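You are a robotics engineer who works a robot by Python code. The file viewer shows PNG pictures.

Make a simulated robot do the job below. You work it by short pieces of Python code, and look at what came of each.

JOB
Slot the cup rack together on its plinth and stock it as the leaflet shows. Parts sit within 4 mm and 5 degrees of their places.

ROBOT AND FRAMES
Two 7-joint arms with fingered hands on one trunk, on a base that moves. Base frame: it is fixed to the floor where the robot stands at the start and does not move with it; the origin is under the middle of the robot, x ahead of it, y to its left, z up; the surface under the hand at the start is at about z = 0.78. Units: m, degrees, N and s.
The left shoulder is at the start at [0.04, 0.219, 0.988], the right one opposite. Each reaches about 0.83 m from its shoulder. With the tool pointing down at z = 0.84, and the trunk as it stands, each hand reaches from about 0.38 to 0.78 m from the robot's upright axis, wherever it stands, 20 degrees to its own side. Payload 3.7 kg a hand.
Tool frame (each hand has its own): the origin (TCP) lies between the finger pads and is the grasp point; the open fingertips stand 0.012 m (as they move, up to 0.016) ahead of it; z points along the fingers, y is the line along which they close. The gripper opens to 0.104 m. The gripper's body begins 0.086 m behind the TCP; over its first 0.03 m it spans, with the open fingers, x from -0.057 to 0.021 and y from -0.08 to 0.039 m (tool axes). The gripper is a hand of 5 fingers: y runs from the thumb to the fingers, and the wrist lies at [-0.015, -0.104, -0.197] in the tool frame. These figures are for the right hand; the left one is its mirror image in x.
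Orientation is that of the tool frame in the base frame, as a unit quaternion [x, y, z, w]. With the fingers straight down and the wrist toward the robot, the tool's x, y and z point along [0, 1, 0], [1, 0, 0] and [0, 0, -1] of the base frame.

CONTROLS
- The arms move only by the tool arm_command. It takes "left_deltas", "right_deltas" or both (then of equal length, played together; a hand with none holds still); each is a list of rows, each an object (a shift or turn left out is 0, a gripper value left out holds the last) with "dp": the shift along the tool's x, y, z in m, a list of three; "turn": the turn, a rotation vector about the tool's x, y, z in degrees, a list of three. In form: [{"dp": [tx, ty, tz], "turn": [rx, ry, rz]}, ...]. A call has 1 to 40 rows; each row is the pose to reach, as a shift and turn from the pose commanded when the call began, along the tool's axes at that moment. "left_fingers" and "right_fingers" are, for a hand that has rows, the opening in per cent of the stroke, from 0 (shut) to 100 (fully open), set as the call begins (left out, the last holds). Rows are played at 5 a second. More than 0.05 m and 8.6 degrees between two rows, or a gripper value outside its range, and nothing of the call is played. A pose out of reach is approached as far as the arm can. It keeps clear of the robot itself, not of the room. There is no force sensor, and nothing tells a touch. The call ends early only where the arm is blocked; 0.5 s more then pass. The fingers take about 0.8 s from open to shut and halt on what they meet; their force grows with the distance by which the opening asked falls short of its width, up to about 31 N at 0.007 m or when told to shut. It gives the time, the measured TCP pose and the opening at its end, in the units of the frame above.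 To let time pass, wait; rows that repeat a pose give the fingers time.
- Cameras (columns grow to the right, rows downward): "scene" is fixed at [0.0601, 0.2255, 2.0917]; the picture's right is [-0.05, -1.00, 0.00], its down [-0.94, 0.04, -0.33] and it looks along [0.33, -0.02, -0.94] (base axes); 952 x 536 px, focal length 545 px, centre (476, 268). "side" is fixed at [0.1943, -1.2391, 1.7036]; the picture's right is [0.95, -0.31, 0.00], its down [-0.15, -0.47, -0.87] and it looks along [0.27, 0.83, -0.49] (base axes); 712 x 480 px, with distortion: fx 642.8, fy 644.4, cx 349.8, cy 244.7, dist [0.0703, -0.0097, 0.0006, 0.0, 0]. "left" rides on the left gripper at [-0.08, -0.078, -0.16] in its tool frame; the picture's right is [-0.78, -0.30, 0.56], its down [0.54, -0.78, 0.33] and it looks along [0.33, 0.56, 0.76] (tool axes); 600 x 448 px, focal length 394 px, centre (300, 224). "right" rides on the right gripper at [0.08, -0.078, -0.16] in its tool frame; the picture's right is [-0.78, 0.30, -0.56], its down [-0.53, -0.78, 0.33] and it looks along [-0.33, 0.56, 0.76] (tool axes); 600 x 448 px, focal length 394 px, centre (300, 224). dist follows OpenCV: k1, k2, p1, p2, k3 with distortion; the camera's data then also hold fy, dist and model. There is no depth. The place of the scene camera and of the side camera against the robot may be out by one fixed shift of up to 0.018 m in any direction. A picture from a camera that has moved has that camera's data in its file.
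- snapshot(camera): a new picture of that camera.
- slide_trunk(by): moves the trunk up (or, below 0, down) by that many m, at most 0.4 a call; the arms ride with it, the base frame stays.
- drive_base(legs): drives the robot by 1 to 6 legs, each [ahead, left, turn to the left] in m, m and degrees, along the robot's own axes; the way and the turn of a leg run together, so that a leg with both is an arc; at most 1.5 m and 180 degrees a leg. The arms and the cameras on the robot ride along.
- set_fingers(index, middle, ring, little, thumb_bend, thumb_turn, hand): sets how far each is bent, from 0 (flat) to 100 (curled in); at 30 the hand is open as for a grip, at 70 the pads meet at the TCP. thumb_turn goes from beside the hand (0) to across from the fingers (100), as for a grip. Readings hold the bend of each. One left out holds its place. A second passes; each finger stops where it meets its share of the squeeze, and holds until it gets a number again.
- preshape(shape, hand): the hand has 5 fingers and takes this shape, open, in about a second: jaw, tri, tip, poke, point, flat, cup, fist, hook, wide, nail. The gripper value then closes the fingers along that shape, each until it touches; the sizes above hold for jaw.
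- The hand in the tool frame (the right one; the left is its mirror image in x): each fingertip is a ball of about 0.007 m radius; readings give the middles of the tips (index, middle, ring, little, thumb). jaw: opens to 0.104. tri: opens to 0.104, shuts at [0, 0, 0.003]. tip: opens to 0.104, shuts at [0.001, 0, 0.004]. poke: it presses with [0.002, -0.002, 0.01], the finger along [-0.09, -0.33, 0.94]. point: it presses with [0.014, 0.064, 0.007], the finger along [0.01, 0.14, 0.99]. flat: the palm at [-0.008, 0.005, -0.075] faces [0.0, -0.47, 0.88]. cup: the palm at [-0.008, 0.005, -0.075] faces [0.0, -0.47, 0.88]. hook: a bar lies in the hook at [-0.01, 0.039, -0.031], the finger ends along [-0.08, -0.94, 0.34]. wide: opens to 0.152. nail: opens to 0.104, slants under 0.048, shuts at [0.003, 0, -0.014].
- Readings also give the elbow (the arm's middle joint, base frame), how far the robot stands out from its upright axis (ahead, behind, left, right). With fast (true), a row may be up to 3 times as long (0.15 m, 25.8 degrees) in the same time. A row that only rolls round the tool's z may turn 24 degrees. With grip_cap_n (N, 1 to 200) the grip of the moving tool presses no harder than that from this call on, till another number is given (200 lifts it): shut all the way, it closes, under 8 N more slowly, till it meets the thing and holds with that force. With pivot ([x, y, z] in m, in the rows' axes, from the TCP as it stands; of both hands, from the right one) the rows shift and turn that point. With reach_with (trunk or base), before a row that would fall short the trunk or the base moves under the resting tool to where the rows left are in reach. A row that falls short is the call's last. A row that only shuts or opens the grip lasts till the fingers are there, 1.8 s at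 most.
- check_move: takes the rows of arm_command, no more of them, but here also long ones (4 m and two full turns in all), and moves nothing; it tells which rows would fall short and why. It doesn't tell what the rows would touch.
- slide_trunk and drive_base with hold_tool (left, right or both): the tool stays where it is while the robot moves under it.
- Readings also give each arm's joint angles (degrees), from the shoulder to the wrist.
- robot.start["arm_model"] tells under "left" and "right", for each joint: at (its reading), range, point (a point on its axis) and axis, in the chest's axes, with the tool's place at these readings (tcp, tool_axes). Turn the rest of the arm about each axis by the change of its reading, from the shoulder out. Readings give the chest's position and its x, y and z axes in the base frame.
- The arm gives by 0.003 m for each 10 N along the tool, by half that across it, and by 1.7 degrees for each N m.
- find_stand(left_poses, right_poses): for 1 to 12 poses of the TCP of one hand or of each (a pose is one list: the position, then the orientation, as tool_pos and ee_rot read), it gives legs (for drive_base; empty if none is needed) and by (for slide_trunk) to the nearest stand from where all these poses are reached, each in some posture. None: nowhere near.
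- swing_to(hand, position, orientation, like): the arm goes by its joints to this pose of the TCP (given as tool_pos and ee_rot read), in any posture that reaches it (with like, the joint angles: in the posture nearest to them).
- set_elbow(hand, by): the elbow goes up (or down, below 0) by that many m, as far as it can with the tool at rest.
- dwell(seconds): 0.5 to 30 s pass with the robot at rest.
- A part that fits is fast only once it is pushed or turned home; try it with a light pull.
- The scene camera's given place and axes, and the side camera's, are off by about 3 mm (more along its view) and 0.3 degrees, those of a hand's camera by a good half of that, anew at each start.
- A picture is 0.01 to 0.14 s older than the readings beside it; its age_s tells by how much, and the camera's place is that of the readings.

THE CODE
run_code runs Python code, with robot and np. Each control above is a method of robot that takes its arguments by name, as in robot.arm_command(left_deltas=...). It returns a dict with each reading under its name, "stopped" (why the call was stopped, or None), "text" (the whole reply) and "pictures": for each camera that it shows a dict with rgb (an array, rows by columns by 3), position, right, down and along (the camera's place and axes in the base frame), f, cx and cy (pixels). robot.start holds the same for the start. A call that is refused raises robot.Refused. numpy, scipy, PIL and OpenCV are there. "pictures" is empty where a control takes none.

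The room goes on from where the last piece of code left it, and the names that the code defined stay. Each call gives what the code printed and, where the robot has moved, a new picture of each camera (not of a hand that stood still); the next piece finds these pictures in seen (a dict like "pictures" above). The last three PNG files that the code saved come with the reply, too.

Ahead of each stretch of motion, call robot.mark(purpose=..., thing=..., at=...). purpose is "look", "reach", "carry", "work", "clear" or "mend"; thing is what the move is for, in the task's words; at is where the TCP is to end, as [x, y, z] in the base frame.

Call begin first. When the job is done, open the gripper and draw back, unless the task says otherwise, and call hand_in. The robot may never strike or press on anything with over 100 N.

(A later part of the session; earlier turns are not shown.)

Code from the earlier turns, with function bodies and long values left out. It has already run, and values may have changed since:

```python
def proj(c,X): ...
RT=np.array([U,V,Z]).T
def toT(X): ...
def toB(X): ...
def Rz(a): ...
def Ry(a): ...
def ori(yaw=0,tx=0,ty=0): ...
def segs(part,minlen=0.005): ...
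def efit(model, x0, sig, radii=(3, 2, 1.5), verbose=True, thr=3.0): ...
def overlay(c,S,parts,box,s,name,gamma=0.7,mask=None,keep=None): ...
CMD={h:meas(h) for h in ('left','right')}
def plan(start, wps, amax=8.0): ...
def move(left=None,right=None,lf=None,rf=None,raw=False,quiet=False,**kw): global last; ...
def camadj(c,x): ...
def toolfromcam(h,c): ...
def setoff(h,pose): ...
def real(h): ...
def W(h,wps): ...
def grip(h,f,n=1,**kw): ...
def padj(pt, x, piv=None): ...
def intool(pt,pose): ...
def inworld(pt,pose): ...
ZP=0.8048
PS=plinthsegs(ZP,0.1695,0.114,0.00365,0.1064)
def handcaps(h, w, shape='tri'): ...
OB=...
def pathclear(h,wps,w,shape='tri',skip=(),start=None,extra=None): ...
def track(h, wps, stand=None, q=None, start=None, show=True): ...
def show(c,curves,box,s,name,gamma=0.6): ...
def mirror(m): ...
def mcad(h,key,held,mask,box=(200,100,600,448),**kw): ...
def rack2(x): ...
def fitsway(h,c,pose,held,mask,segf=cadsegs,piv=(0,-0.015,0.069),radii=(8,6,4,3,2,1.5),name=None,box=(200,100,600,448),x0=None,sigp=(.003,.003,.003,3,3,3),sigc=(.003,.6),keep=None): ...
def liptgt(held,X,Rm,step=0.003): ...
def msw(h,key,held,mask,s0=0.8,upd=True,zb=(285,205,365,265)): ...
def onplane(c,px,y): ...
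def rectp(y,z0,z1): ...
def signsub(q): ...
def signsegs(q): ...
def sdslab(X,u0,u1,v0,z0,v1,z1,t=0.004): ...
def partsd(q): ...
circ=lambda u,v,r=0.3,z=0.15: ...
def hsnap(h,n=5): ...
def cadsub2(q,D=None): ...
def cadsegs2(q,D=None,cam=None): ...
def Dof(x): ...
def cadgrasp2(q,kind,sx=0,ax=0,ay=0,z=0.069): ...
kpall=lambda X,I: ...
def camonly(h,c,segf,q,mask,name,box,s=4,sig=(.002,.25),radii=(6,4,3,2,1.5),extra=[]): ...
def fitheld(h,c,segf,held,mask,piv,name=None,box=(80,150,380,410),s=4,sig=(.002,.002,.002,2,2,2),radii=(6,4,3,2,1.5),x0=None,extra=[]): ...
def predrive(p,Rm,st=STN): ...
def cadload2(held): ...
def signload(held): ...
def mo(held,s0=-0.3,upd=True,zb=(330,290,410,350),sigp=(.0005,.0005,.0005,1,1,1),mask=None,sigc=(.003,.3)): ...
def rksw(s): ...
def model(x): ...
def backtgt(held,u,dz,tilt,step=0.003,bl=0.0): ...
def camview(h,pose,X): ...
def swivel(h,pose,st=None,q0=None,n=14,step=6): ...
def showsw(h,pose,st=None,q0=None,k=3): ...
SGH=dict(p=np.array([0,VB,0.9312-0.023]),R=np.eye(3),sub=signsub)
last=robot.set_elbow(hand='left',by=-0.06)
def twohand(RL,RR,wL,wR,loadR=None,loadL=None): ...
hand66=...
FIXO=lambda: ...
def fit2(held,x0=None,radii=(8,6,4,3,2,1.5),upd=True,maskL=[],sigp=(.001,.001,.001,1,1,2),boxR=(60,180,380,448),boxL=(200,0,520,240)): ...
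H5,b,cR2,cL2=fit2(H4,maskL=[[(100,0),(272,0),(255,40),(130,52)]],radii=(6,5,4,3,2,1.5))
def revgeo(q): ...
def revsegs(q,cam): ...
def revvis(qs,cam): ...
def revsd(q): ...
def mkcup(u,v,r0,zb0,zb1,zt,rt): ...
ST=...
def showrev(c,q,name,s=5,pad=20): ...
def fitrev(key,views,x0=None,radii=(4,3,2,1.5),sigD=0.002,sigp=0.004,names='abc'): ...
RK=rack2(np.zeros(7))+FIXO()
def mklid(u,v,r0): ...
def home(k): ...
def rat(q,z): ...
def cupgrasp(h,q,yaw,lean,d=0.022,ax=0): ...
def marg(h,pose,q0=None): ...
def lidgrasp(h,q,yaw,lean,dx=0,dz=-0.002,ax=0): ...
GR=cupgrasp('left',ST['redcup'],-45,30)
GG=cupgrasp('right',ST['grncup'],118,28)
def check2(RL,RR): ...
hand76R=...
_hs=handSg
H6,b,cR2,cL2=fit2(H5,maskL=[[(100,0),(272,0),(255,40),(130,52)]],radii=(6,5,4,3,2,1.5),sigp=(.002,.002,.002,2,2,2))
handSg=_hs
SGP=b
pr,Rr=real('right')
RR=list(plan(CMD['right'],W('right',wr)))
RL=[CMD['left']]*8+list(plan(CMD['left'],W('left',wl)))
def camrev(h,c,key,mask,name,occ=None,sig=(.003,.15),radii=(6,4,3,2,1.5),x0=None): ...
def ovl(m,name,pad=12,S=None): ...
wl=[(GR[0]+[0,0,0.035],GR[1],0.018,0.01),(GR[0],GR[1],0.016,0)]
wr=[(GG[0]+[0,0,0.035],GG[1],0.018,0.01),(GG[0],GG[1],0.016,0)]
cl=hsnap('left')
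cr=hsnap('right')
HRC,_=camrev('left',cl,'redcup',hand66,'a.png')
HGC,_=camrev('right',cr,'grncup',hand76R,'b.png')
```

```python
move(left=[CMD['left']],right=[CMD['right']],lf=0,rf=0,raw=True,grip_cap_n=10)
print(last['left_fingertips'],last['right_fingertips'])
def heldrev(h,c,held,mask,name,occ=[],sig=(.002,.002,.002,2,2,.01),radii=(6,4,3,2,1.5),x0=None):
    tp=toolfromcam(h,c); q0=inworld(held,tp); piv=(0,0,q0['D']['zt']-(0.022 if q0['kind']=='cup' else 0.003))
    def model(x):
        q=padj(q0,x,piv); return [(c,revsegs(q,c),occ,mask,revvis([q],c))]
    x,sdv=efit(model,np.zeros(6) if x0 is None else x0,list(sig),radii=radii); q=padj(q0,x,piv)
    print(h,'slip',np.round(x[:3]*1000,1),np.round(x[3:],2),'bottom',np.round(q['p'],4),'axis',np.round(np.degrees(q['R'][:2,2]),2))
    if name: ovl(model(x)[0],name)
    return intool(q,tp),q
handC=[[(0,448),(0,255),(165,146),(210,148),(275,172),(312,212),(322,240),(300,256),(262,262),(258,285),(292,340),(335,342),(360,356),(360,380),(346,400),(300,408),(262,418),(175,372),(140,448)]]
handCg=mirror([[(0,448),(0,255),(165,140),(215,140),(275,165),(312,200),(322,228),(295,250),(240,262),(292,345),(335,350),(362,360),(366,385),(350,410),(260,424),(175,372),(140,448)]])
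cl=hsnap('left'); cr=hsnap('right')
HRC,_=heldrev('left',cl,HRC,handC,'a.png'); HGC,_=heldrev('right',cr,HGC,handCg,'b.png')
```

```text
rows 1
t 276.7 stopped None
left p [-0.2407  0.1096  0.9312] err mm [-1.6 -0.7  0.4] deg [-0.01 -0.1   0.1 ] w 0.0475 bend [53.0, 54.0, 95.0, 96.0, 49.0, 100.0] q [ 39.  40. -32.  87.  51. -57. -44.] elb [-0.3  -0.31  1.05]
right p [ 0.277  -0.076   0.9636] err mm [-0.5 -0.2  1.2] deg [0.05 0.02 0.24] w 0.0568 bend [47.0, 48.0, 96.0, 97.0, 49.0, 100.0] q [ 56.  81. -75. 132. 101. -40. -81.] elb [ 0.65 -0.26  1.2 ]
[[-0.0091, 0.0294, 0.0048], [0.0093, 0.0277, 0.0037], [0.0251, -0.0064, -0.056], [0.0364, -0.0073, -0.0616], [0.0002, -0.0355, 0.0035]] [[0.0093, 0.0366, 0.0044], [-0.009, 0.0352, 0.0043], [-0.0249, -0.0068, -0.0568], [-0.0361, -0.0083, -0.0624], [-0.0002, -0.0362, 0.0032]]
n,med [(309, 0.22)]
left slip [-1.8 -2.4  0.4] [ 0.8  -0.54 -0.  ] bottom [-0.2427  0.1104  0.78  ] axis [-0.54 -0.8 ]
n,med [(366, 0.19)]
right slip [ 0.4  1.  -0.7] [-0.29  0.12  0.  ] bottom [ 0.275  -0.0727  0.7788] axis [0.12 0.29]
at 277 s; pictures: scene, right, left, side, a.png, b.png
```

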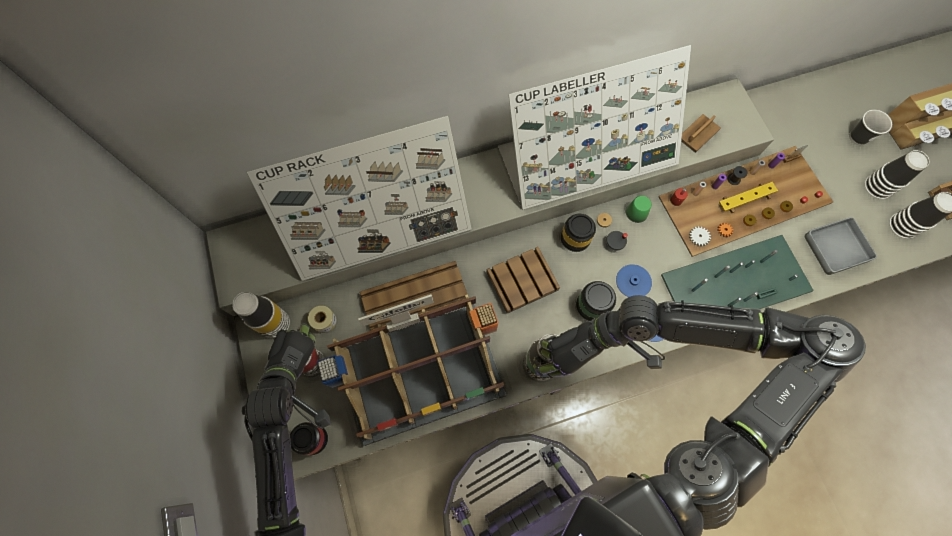

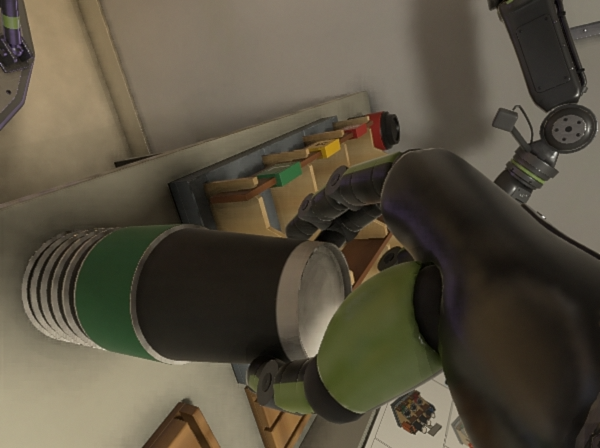

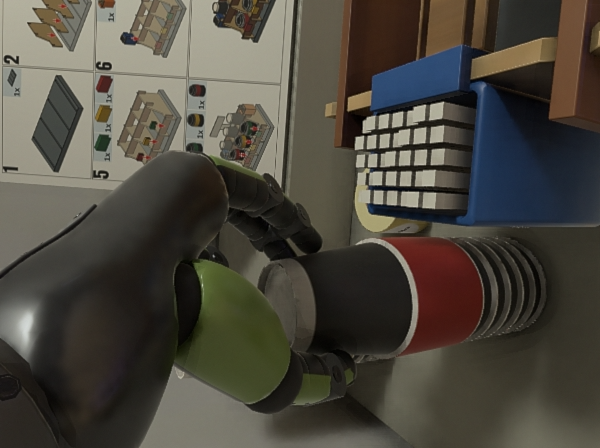

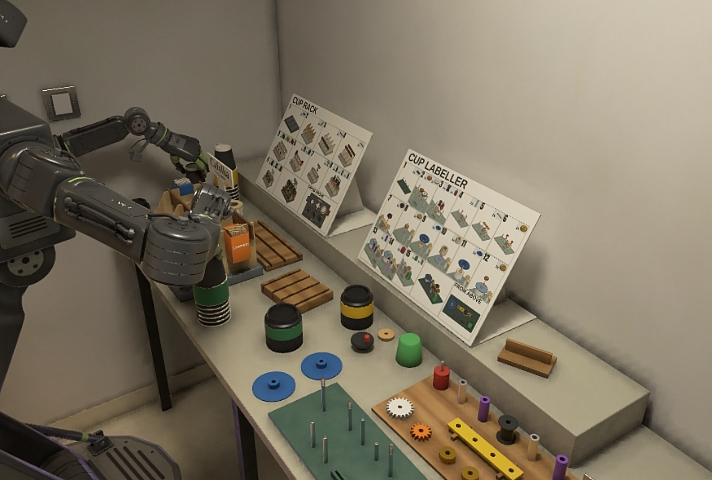

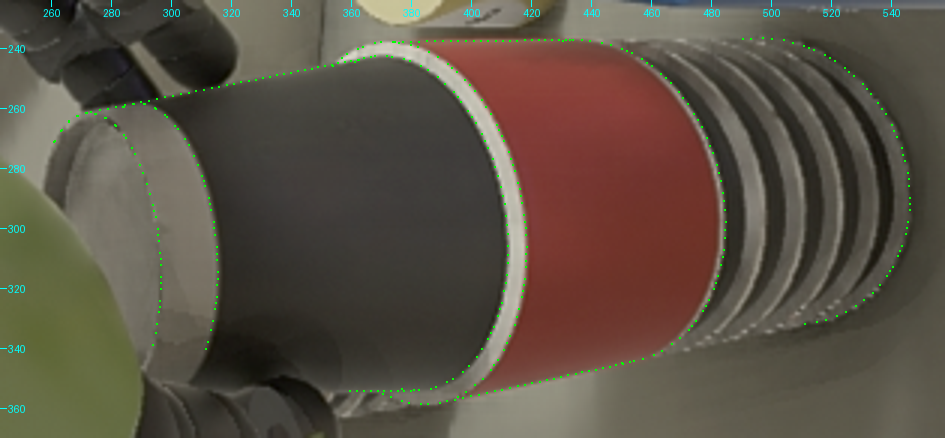

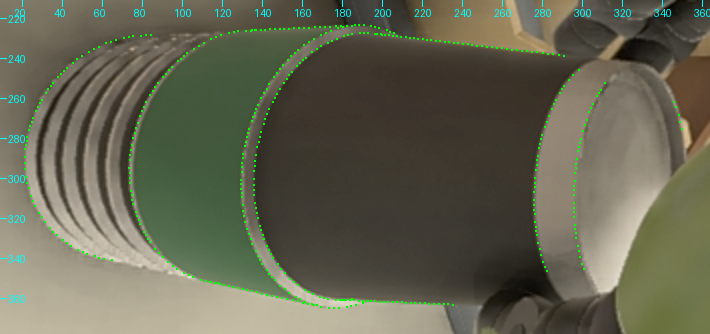

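```python
robot.mark(purpose='carry',thing='red and green cup stacks',at=list(map(float,toB(cupgrasp('left',home('redcup'),-75,30)[0]))))
pl,Rl=real('left'); pr,Rr=real('right')
move(left=W('left',[(pl+[-0.001,0.001,0.025],Rl,0.009,0)]),right=W('right',[(pr+[0,0,0.025],Rr,0.009,0)]))
cl=hsnap('left'); cr=hsnap('right')
HRC,q1=heldrev('left',cl,HRC,handC,'a.png'); HGC,q2=heldrev('right',cr,HGC,handCg,'b.png')
```

```text
rows 3
t 277.8 stopped None
left p [-0.2424  0.1096  0.9576] err mm [-2.2 -1.6  1.8] deg [-0.01 -0.1   0.1 ] w 0.0426 bend [54.0, 56.0, 100.0, 100.0, 53.0, 100.0] q [ 41.  41. -31.  89.  52. -60. -43.] elb [-0.3  -0.31  1.06]
right p [ 0.2762 -0.0746  0.9881] err mm [-1.3  1.2  0.7] deg [0.05 0.02 0.24] w 0.0538 bend [49.0, 49.0, 100.0, 100.0, 50.0, 100.0] q [ 59.  82. -72. 133. 104. -43. -79.] elb [ 0.65 -0.26  1.21]
n,med [(319, 0.19)]
left slip [-0.1  1.2 -1.8] [-1.47 -0.56 -0.  ] bottom [-0.2424  0.1088  0.8032] axis [-1.1   0.67]
n,med [(362, 0.25)]
right slip [-1.1  0.6 -1.4] [-0.96 -0.27  0.  ] bottom [ 0.2747 -0.075   0.8024] axis [-0.16  1.25]
at 278 s; pictures: scene, right, left, side, a.png, b.png
```

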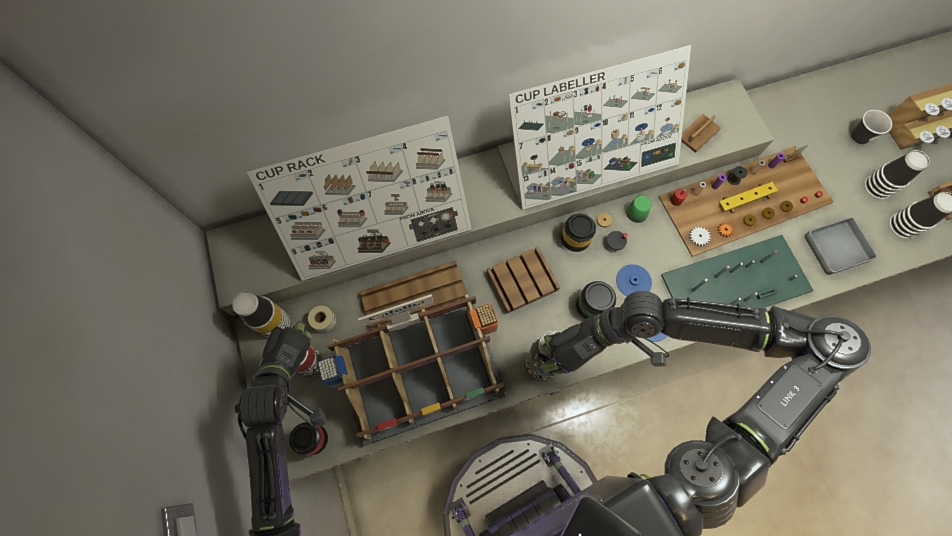

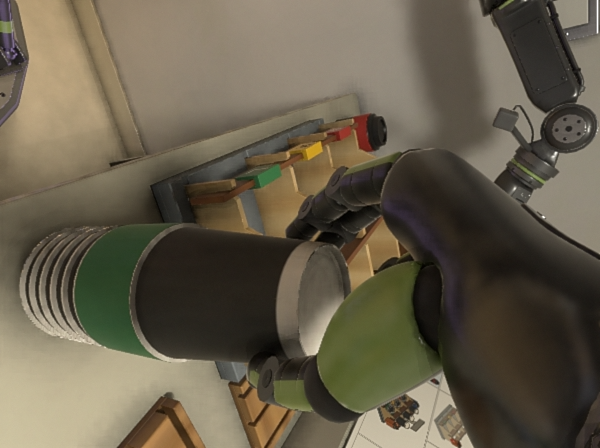

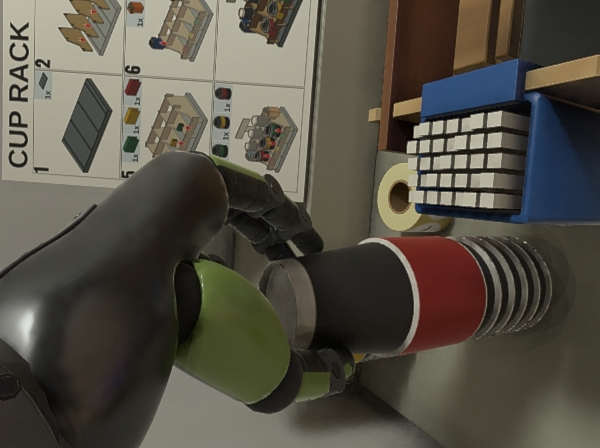

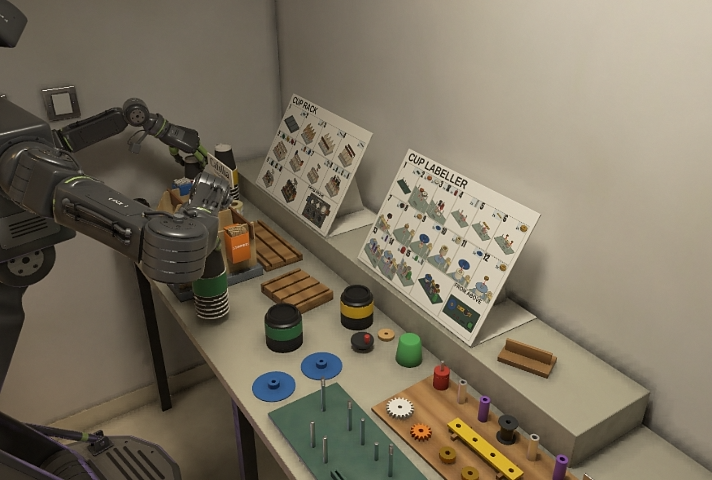

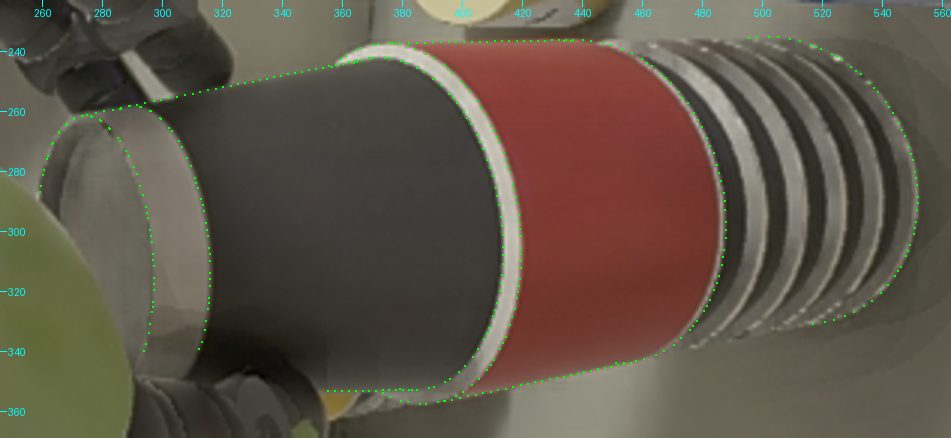

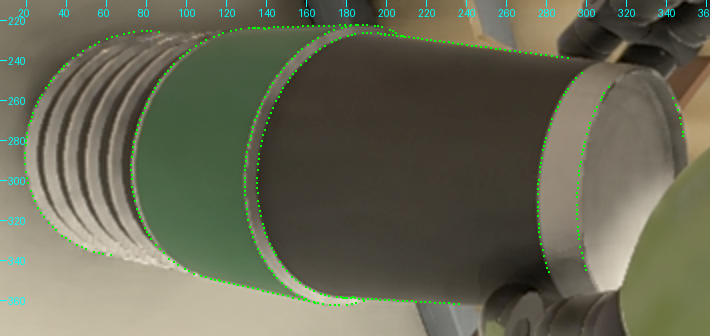

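```python
def stk(held,p,yaw,step=0.04,bl=0.03):
    # tool pose that holds the stack upright with its bottom centre at p, the pinch line at this yaw
    a=held['R'][:,2]; y=np.array([0,1.,0]); y=y-a*(a@y); y/=np.linalg.norm(y); Bt=np.c_[np.cross(y,a),y,a]
    Rm=Rz(yaw)@Bt.T; return (np.array(p)-Rm@held['p'],Rm,step,bl)
def revload(held):
    prof=revgeo(held)[2]; zs=np.linspace(0,prof[-1,0],12); a=np.linspace(0,2*np.pi,16,endpoint=False)
    return np.array([[r*np.cos(t),r*np.sin(t),z] for z,r in zip(zs,np.interp(zs,prof[:,0],prof[:,1])) for t in a]+[[0,0,0]])@held['R'].T+held['p']
del OB['redcup'],OB['grncup']
wl=[stk(HRC,(-0.245,0.108,0.975),-50,0.04,0.035),stk(HRC,(-0.11,0.045,0.985),-75,0.035,0.025),stk(HRC,(-0.1,0.0471,0.943),-75,0.02,0)]
wr=[stk(HGC,(0.262,-0.055,0.975),115,0.04,0.045),stk(HGC,(0.11,0.04,0.985),100,0.035,0.025),stk(HGC,(0.1,0.045,0.943),100,0.02,0)]
pathclear('left',wl,0.047,extra=revload(HRC)); pathclear('right',wr,0.058,extra=revload(HGC))
dl=[stk(HRC,home('redcup')['p'],-75,0.02,0)]; dr=[stk(HGC,home('grncup')['p'],100,0.02,0)]
track('left',wl+dl); track('right',wr+dr)
RL=list(plan(CMD['left'],W('left',wl))); RR=list(plan(CMD['right'],W('right',wr)))
print(twohand(RL,RR,0.047,0.058))
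n=max(len(RL),len(RR)); RL+= [RL[-1]]*(n-len(RL)); RR+=[RR[-1]]*(n-len(RR))
RL2=list(plan(RL[-1],W('left',dl))); RR2=list(plan(RR[-1],W('right',dr))); print(twohand(RL2,RR2,0.064,0.076))
check2(RL+RL2,RR+RR2)
pathclear('left',dl,0.047,extra=revload(HRC),start=wl[-1][:2]); pathclear('right',dr,0.058,extra=revload(HGC),start=wr[-1][:2])
```

```text
12 rows [(13.6, 'load-blue', '', 11), (17.1, 'load-rack', '', 11), (19.5, 'load-sign', '', 11), (30.7, 'load-table', '', 0), (45.4, 'load-roll', '', 0), (50.8, 'sign', 'm3', 11)]
13 rows [(7.7, 'load-orange', '', 12), (12.0, 'load-rack', '', 12), (13.4, 'load-sign', '', 12), (29.8, 'load-table', '', 0), (82.1, 'sign', 'm3', 12), (111.3, 'load-tags', '', 2)]
left q [ 36.  39. -34. 106.  63. -65. -57.] err 0.0 margin 29 elbow [-0.29 -0.32  1.04] min u -0.316 min z 1.04
right q [ 70.  41. -79. 111.  64. -50. -27.] err 0.0 margin 10 elbow [ 0.5  -0.1   1.15] min u 0.491 min z 1.153
[399. 398. 398. 397. 385. 346. 282. 218. 160. 122. 103.  93.  88.]
[76. 76. 76. 76. 76. 76. 76. 76.]
every row is in reach
8 rows [(-0.0, 'load-rack', '', 7), (11.8, 'load-blue', '', 0), (17.7, 'blue', 't3', 7), (17.9, 'sign', 'l1', 5), (18.2, 'rack', 'i3', 7), (19.5, 'load-sign', '', 0)]
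8 rows [(-0.0, 'load-rack', '', 7), (3.7, 'load-orange', '', 0), (12.7, 'load-sign', '', 2), (19.9, 'sign', 'l1', 7), (24.8, 'load-table', '', 7), (33.8, 'orange', 't3', 7)]
at 278 s; pictures: scene, side
```

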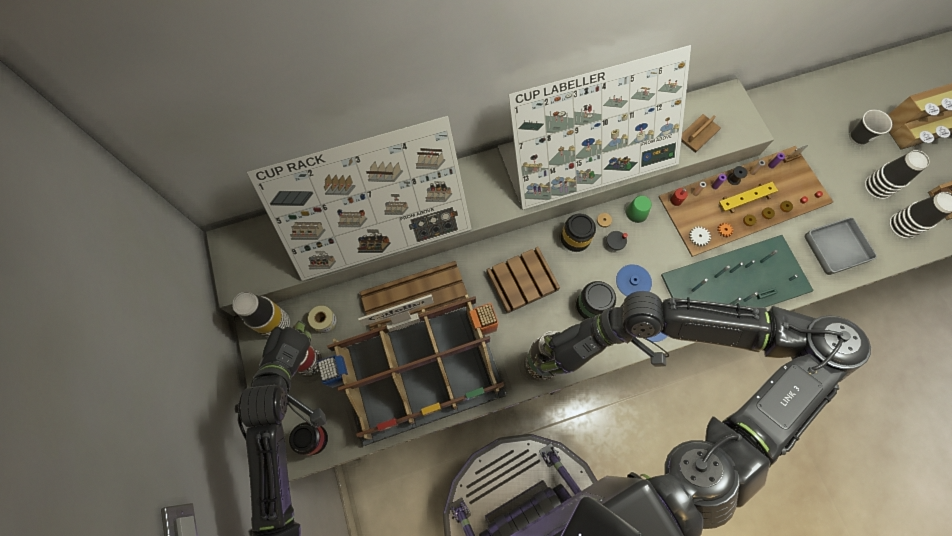

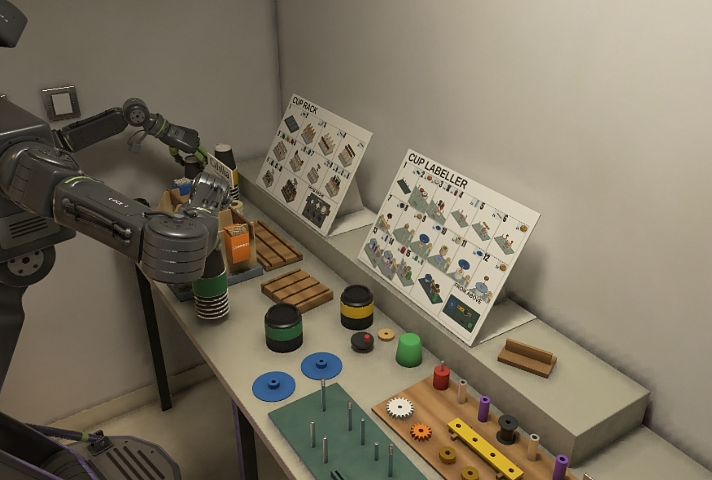

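```python
wl[-1]=stk(HRC,(-0.1,0.0471,0.946),-75,0.02,0); wr[-1]=stk(HGC,(0.0995,0.045,0.946),100,0.02,0)
move(left=W('left',wl),right=W('right',wr))
cl=hsnap('left'); cr=hsnap('right')
S=[s for p in rksw(-0.2) for s in segs(p)]+list(signsegs(SGH))
show(cl,S+list(revsegs(inworld(HRC,real('left')),cl)),(0,0,600,448),2,'a.png',0.6); show(cr,S+list(revsegs(inworld(HGC,real('right')),cr)),(0,0,600,448),2,'b.png',0.6)
```

```text
rows 13
t 281.4 stopped None
left p [-0.1004  0.0456  1.1003] err mm [-4.3 -0.4  1.7] deg [-0.09 -0.07  0.2 ] w 0.0433 bend [54.0, 57.0, 100.0, 100.0, 53.0, 100.0] q [ 54.  39. -31. 109.  72. -81. -48.] elb [-0.3  -0.27  1.1 ]
right p [0.0979 0.0393 1.1302] err mm [-3.9 -0.7 -0.8] deg [-0.08 -0.17  0.27] w 0.0533 bend [49.0, 49.0, 100.0, 100.0, 50.0, 100.0] q [ 89.  40. -74. 112.  82. -61. -25.] elb [ 0.5  -0.08  1.24]
at 281 s; pictures: scene, right, left, side, a.png, b.png
```

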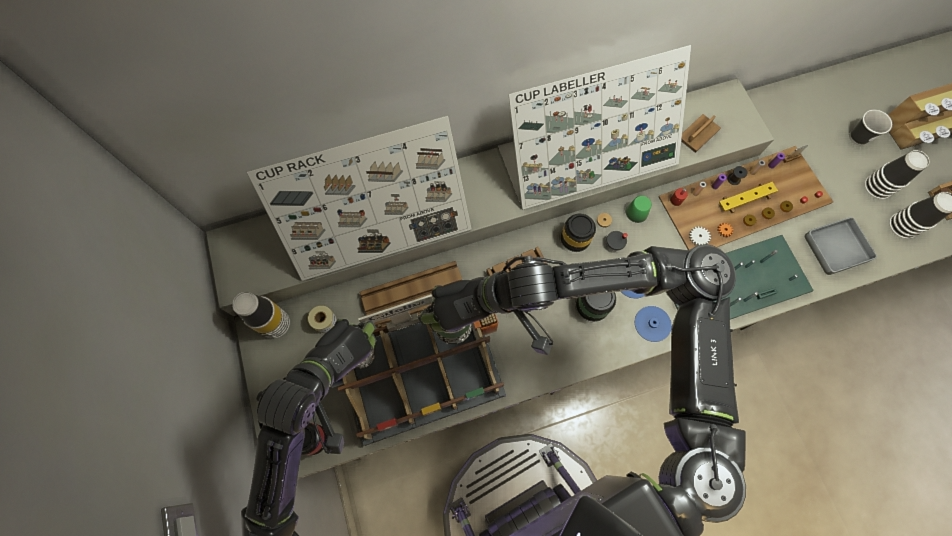

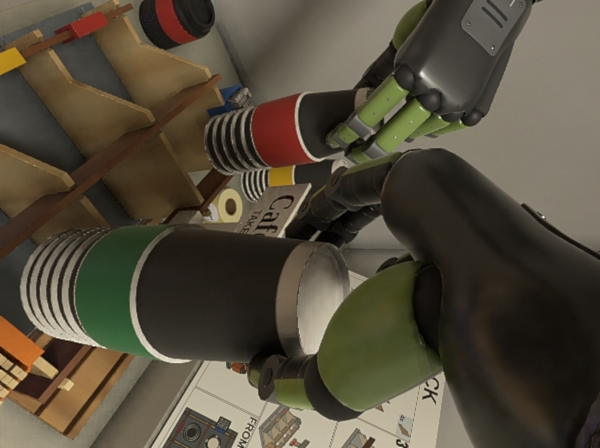

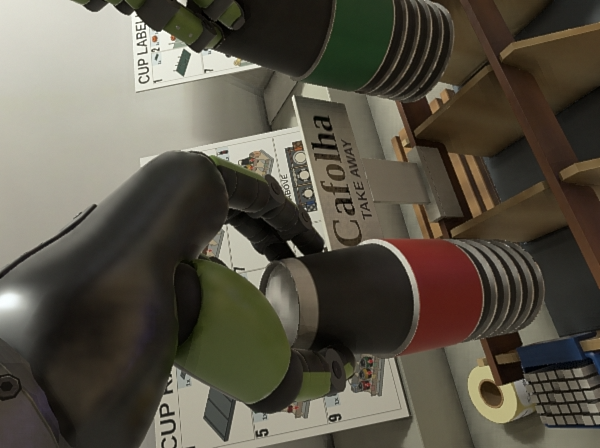

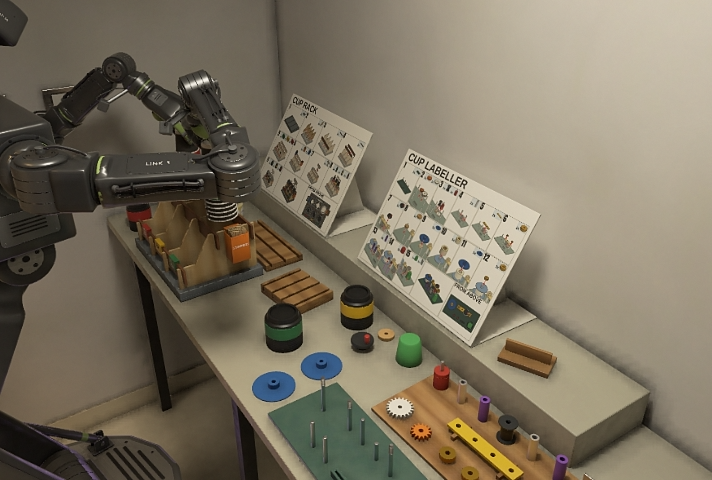

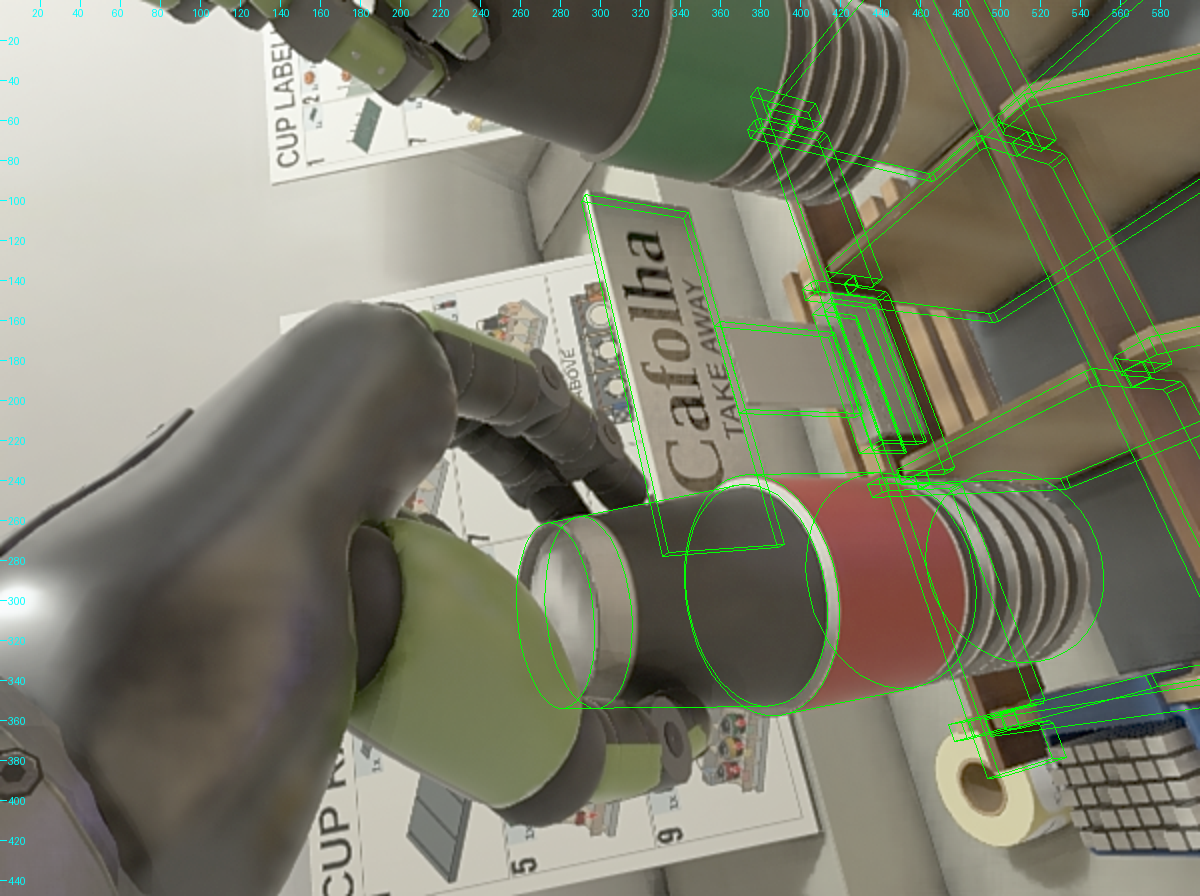

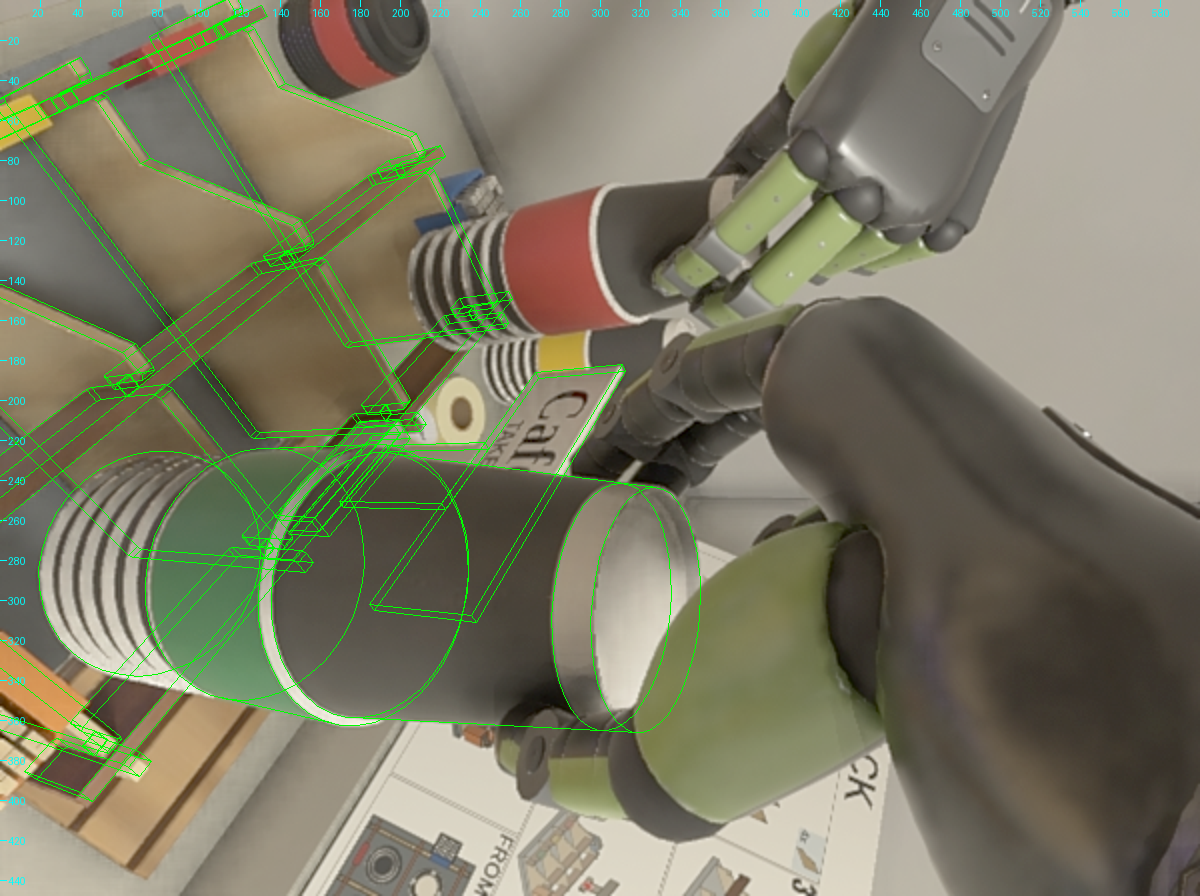

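```python
import cv2
def capmask(c,h,pose,w):
    P,r,lab=handcaps(h,w,'tri'); X=P@pose[1].T+pose[0]; cp=toT(c['position']); al=RT.T@np.array(c['along']); out=[]
    for k in set(lab):
        i=np.where(lab==k)[0]; d=(X[i]-cp)@al
        if d.min()<0.03: continue
        px=np.array(proj(c,toB(X[i]))); rr=(r[i]+0.004)/d*c['f']; a=np.linspace(0,2*np.pi,10,endpoint=False)
        pts=(px[:,None]+rr[:,None,None]*np.c_[np.cos(a),np.sin(a)][None]).reshape(-1,2).astype(np.float32)
        out.append([tuple(map(float,p)) for p in cv2.convexHull(pts).reshape(-1,2)])
    return out
DONE={}
def fitscene(helds,masks,hs=('left','right'),x0=None,radii=(8,6,4,3,2,1.5),sigs=(.002,.002,.002,3,3),upd=True,names=('a.png','b.png'),free=None,sigc=(.003,.4),static=True):
    # helds: {hand: stack in tool frame}; free: {key: stack in the room}
    cams={h:hsnap(h,4) for h in hs}; items=[(h,inworld(q,real(h))) for h,q in helds.items()]+list((free or {}).items()); nc=len(hs)
    oth={h:capmask(cams[h],o,real(o),last[o+'_gripper_width']) for h,o in (('left','right'),('right','left')) if h in hs}
    def get(x):
        cc={h:camadj(cams[h],x[6*i:6*i+6]) for i,h in enumerate(hs)}; qs={}
        for j,(k,q0) in enumerate(items):
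            y=x[6*nc+5*j:6*nc+5*j+5]; piv=(0,0,q0['D']['zt']-(0.022 if q0['kind']=='cup' else 0.003)) if k in helds else (0,0,0)
            q=padj(q0,np.r_[y,0],piv)
            if k in helds and k in cc: q=inworld(intool(q,real(k)),toolfromcam(k,cc[k]))
            qs[k]=q
        return cc,qs
    def model(x):
        cc,qs=get(x); rk=rksw(x[-1]); S0=np.concatenate([segs(p) for p in rk]+[PS[:4],signsegs(SGP)]); out=[]
        st=[q for k,q in DONE.items() if k not in qs]
        for h in hs:
            S=np.concatenate([revsegs(q,cc[h]) for q in qs.values()]+[S0]); vis=revvis(list(qs.values())+st,cc[h])
            out.append((cc[h],S,rk+FIXO()+signsub(SGP),masks[h]+oth[h],lambda X,I,vis=vis:(X[:,2]>ZP-0.0003)&vis(X,I)))
        return out
    sig=([sigc[0]]*3+[sigc[1]]*3)*nc+sum([list(sigs) if k in helds else [.004,.004,.0005,.2,.2] for k,_ in items],[])+[.3]
    xx=np.zeros(len(sig)); xx[-1]=-0.1
    for k,v in (x0 or {}).items(): j=[i for i,it in enumerate(items) if it[0]==k][0]; xx[6*nc+5*j:6*nc+5*j+5]=v
    x,sdv=efit(model,xx,sig,radii=radii); cc,qs=get(x); M=model(x); out={}
    for h,m,nm in zip(hs,M,names):
        if nm: overlay(*m[:3],(150,0,600,448) if h=='left' else (0,0,450,448),2,nm,keep=m[4],mask=m[3],gamma=0.55)
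        if upd: setoff(h,toolfromcam(h,cc[h]))
    for j,(k,_) in enumerate(items):
        q=qs[k]; print(k,'bottom',np.round(q['p'],4),'axis',np.round(np.degrees(q['R'][:2,2]),2),'slip',np.round(x[6*nc+5*j:6*nc+5*j+3]*1000,1),'sd',np.round(sdv[6*nc+5*j:6*nc+5*j+3]*1000,1))
        out[k]=intool(q,toolfromcam(k,cc[k]) if k in cc else real(k)) if k in helds else q
    print('sway',round(x[-1],2)); global CC; CC=cc
    return out
cl=hsnap('left'); HRC,q1=heldrev('left',cl,HRC,handC,None,sig=(.002,.002,.002,4,4,.01),radii=(12,9,6,4,3,2,1.5),x0=np.array([0,0,0,2.0,0,0]))
o=fitscene({'left':HRC,'right':HGC},{'left':handC,'right':handCg})
```

```text
n,med [(318, 0.22)]
left slip [-0.2 -0.1 -0.1] [ 2.21  0.01 -0.  ] bottom [-0.1002  0.0527  0.946 ] axis [ 0.01 -2.21]
n,med [(1517, 0.22), (1511, 0.22)]
off left [-4.3 -1.9  3.5] [-0.03 -0.09  0.31]
off right [-2.7  1.1 -2.3] [-0.04 -0.35  0.14]
left bottom [-0.1035  0.0539  0.9478] axis [ 0.14 -2.56] slip [-0.  -0.1  0.1] sd [0.1 0.1 0.1]
right bottom [0.0988 0.046  0.9466] axis [-0.03 -0.64] slip [-0.1 -0.3  0.3] sd [0.1 0.1 0.1]
sway -0.27
at 281 s; pictures: a.png, b.png
```

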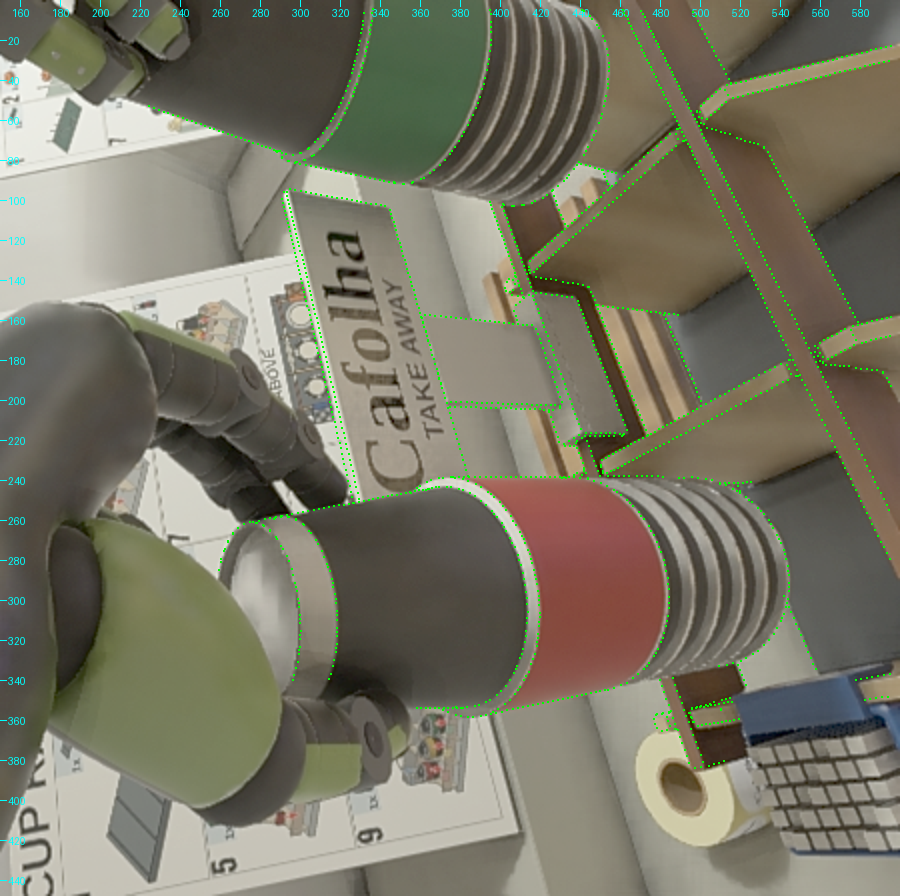

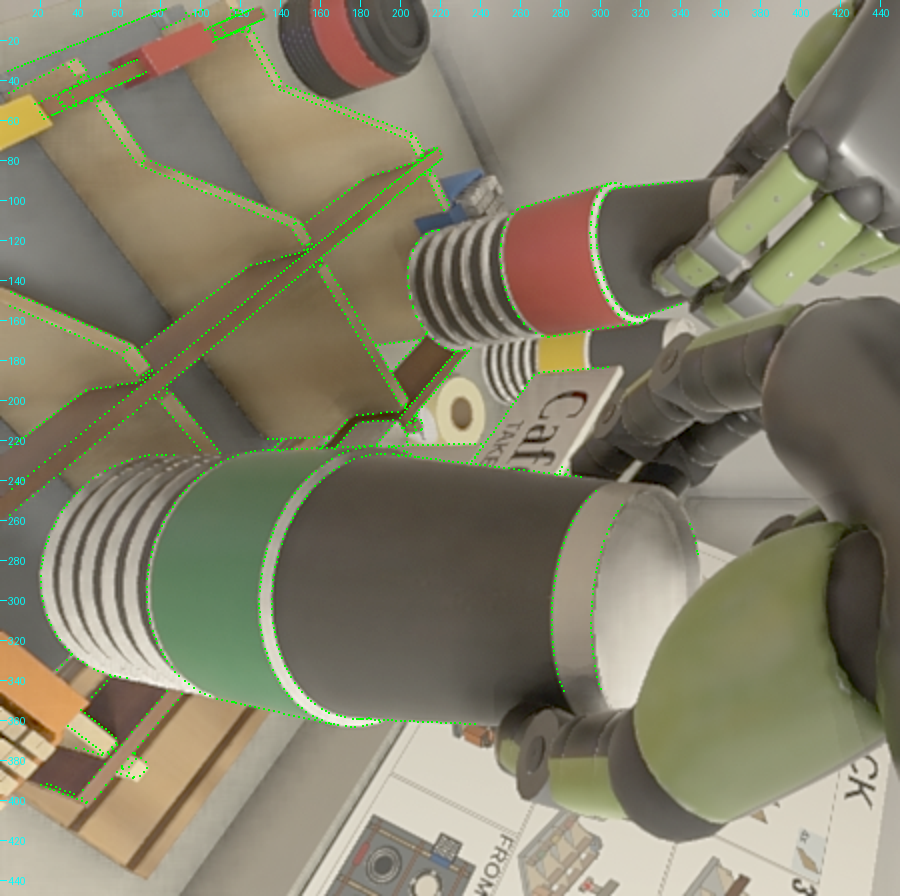

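```python
HRC,HGC=o['left'],o['right']
hr,hg=home('redcup')['p'],home('grncup')['p']
wl=[stk(HRC,hr+[0,0,0.132],-75,0.008,0.003),stk(HRC,hr+[0,0,0.008],-75,0.022,0)]
wr=[stk(HGC,hg+[-0.0008,0,0.134],100,0.008,0.003),stk(HGC,hg+[-0.0005,0,0.008],100,0.022,0)]
move(left=W('left',wl),right=W('right',wr))
o=fitscene({'left':HRC,'right':HGC},{'left':handC,'right':handCg})
```

```text
rows 8
t 283.6 stopped None
left p [-0.0959  0.0458  0.9644] err mm [-2.9 -0.4  0.5] deg [-0.03 -0.37 -0.07] w 0.0433 bend [54.0, 57.0, 100.0, 100.0, 53.0, 100.0] q [ 39.  39. -35. 105.  65. -68. -56.] elb [-0.3  -0.31  1.05]
right p [0.1006 0.0426 0.9964] err mm [-2.1 -0.6 -0.8] deg [ 0.09 -0.06  0.29] w 0.0537 bend [48.0, 49.0, 100.0, 100.0, 50.0, 100.0] q [ 74.  42. -82. 112.  66. -48. -26.] elb [ 0.5  -0.09  1.17]
n,med [(1547, 0.27), (1443, 0.27)]
off left [-2.5 -1.3  1.1] [ 0.08 -0.31  0.1 ]
off right [-1.7  1.9 -3.3] [ 0.07 -0.17  0.17]
left bottom [-0.0987  0.0485  0.8111] axis [ 0.14 -0.45] slip [-0.1 -0.4  0.7] sd [0.1 0.2 0.1]
right bottom [0.0998 0.0499 0.8121] axis [ 0.3  -0.61] slip [0.2 0.  0.3] sd [0.1 0.1 0.1]
sway -0.12
at 284 s; pictures: scene, right, left, side, a.png, b.png
```

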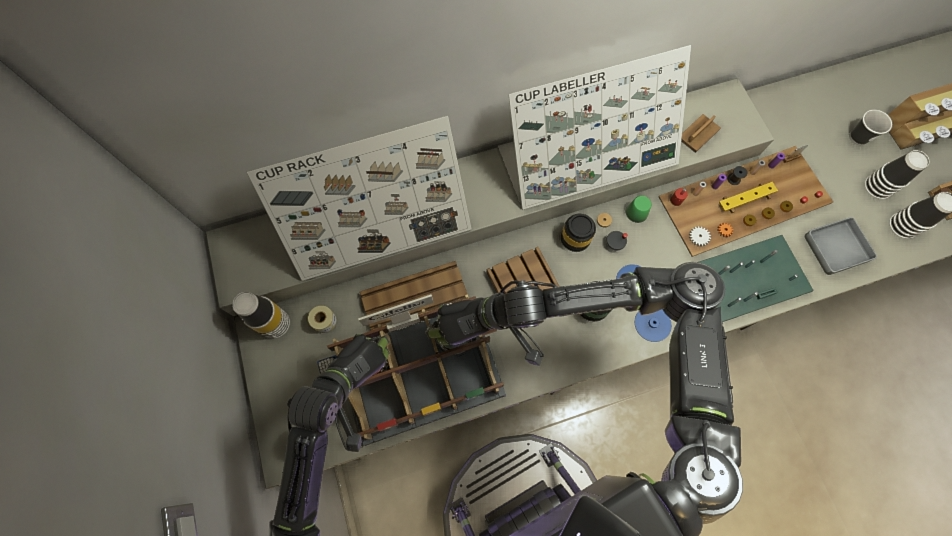

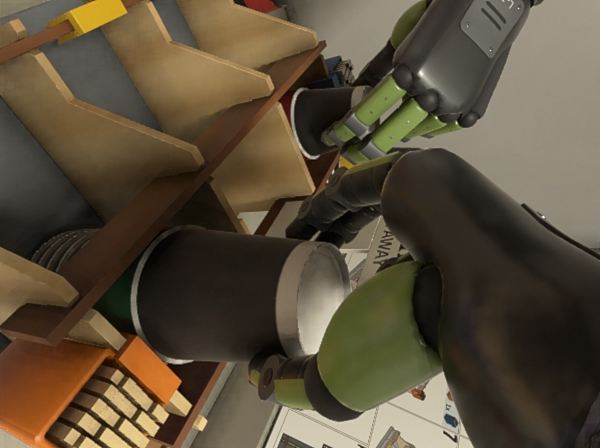

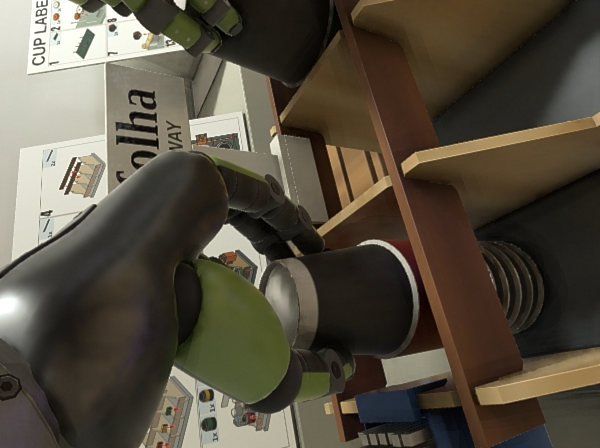

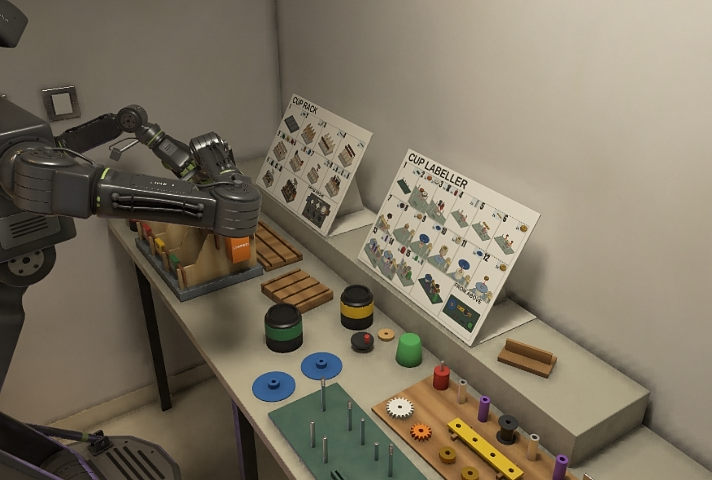

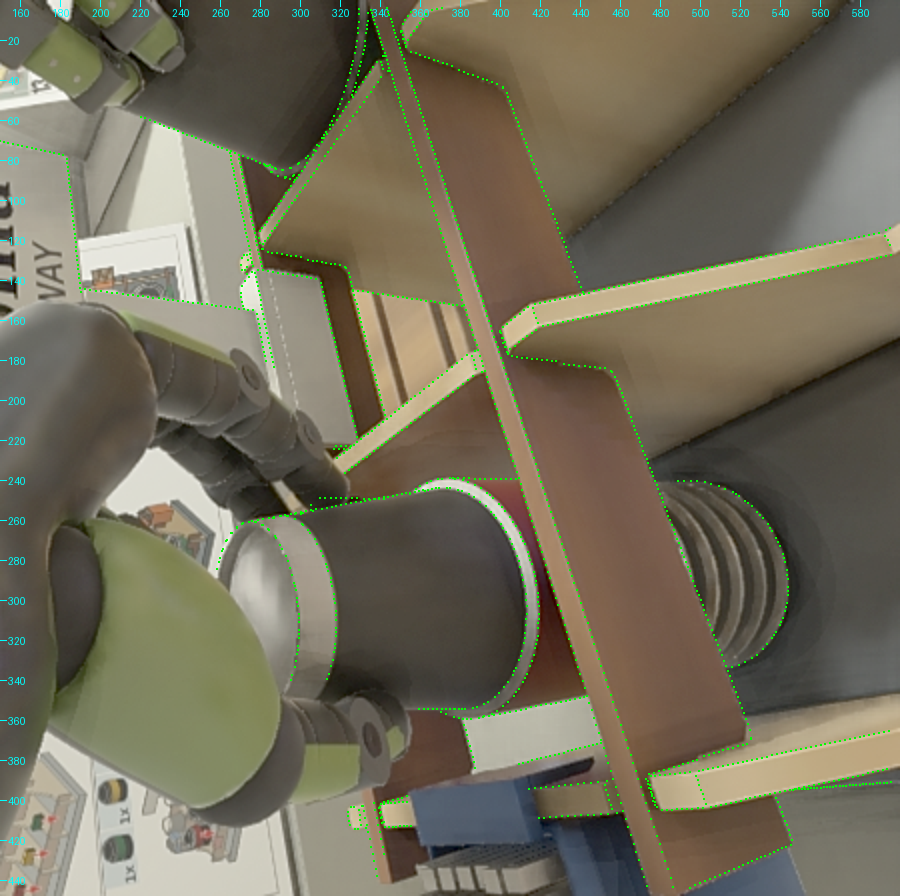

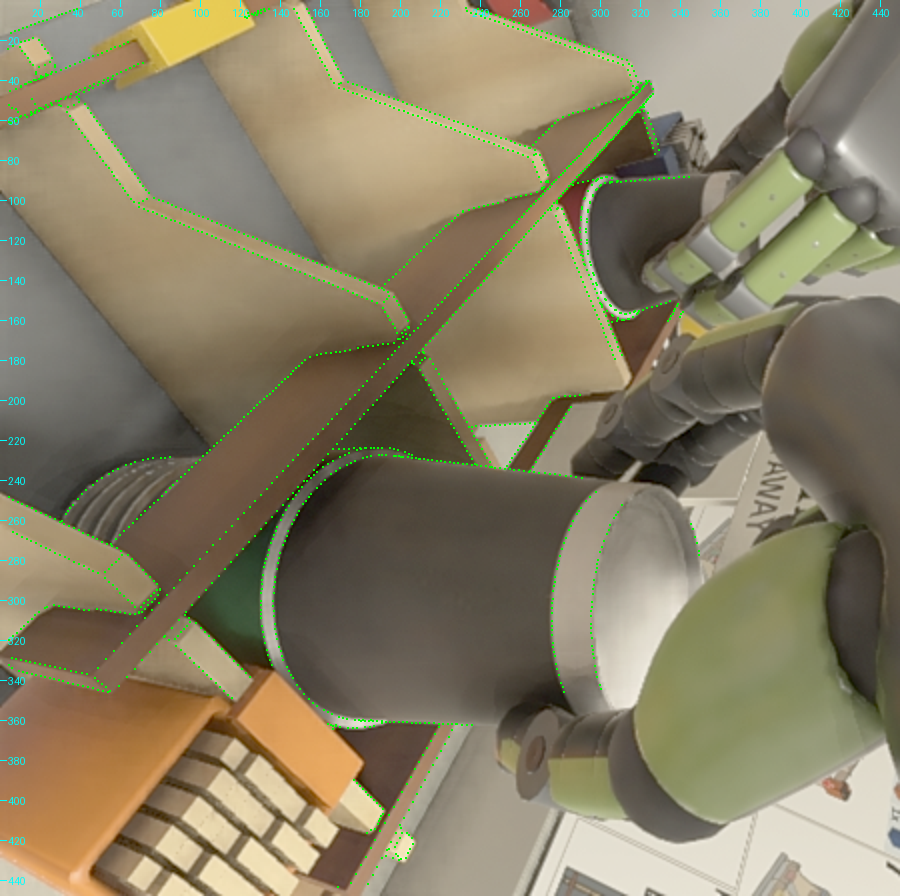

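```python
import inspect
HRC,HGC=o['left'],o['right']
wl=stk(HRC,home('redcup')['p']+[0,0,-0.0005],-75,0.004,0); wr=stk(HGC,home('grncup')['p']+[0,0,-0.0005],100,0.004,0)
print(np.round(wl[0]-real('left')[0],4),np.round(wr[0]-real('right')[0],4))
robot.mark(purpose='carry',thing='red and green cup stacks',at=[float(a) for a in toB(wl[0])])
move(left=W('left',[wl]),right=W('right',[wr]))
o=fitscene({'left':HRC,'right':HGC},{'left':handC,'right':handCg})
print(last['left_gripper_width'],last['right_gripper_width'])
```

```text
[-0.0017 -0.0002 -0.0068] [-0.0007 -0.0008 -0.0078]
rows 2
t 284.4 stopped None
left p [-0.0978  0.0442  0.9584] err mm [-3.1 -1.7  1.3] deg [-0.03 -0.08  0.12] w 0.0433 bend [54.0, 57.0, 100.0, 100.0, 53.0, 100.0] q [ 38.  39. -35. 105.  64. -67. -56.] elb [-0.3  -0.31  1.04]
right p [0.1008 0.0432 0.9893] err mm [-1.2  0.9 -0.2] deg [-0.01  0.13  0.41] w 0.0537 bend [48.0, 49.0, 100.0, 100.0, 50.0, 100.0] q [ 74.  41. -82. 112.  67. -48. -26.] elb [ 0.5  -0.1   1.17]
n,med [(1489, 0.25), (1408, 0.29)]
off left [-2.6 -0.9  1.9] [-0.04 -0.09  0.32]
off right [-2.   1.7 -2.9] [-0.06 -0.02  0.23]
left bottom [-0.1008  0.0476  0.8049] axis [0.24 0.02] slip [ 0.   0.2 -0.2] sd [0.1 0.2 0.2]
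right bottom [0.0991 0.0467 0.8048] axis [0.16 0.04] slip [-0.1 -0.1  0. ] sd [0.1 0.1 0.1]
sway -0.14
0.0433 0.0537
at 284 s; pictures: scene, right, left, side, a.png, b.png
```

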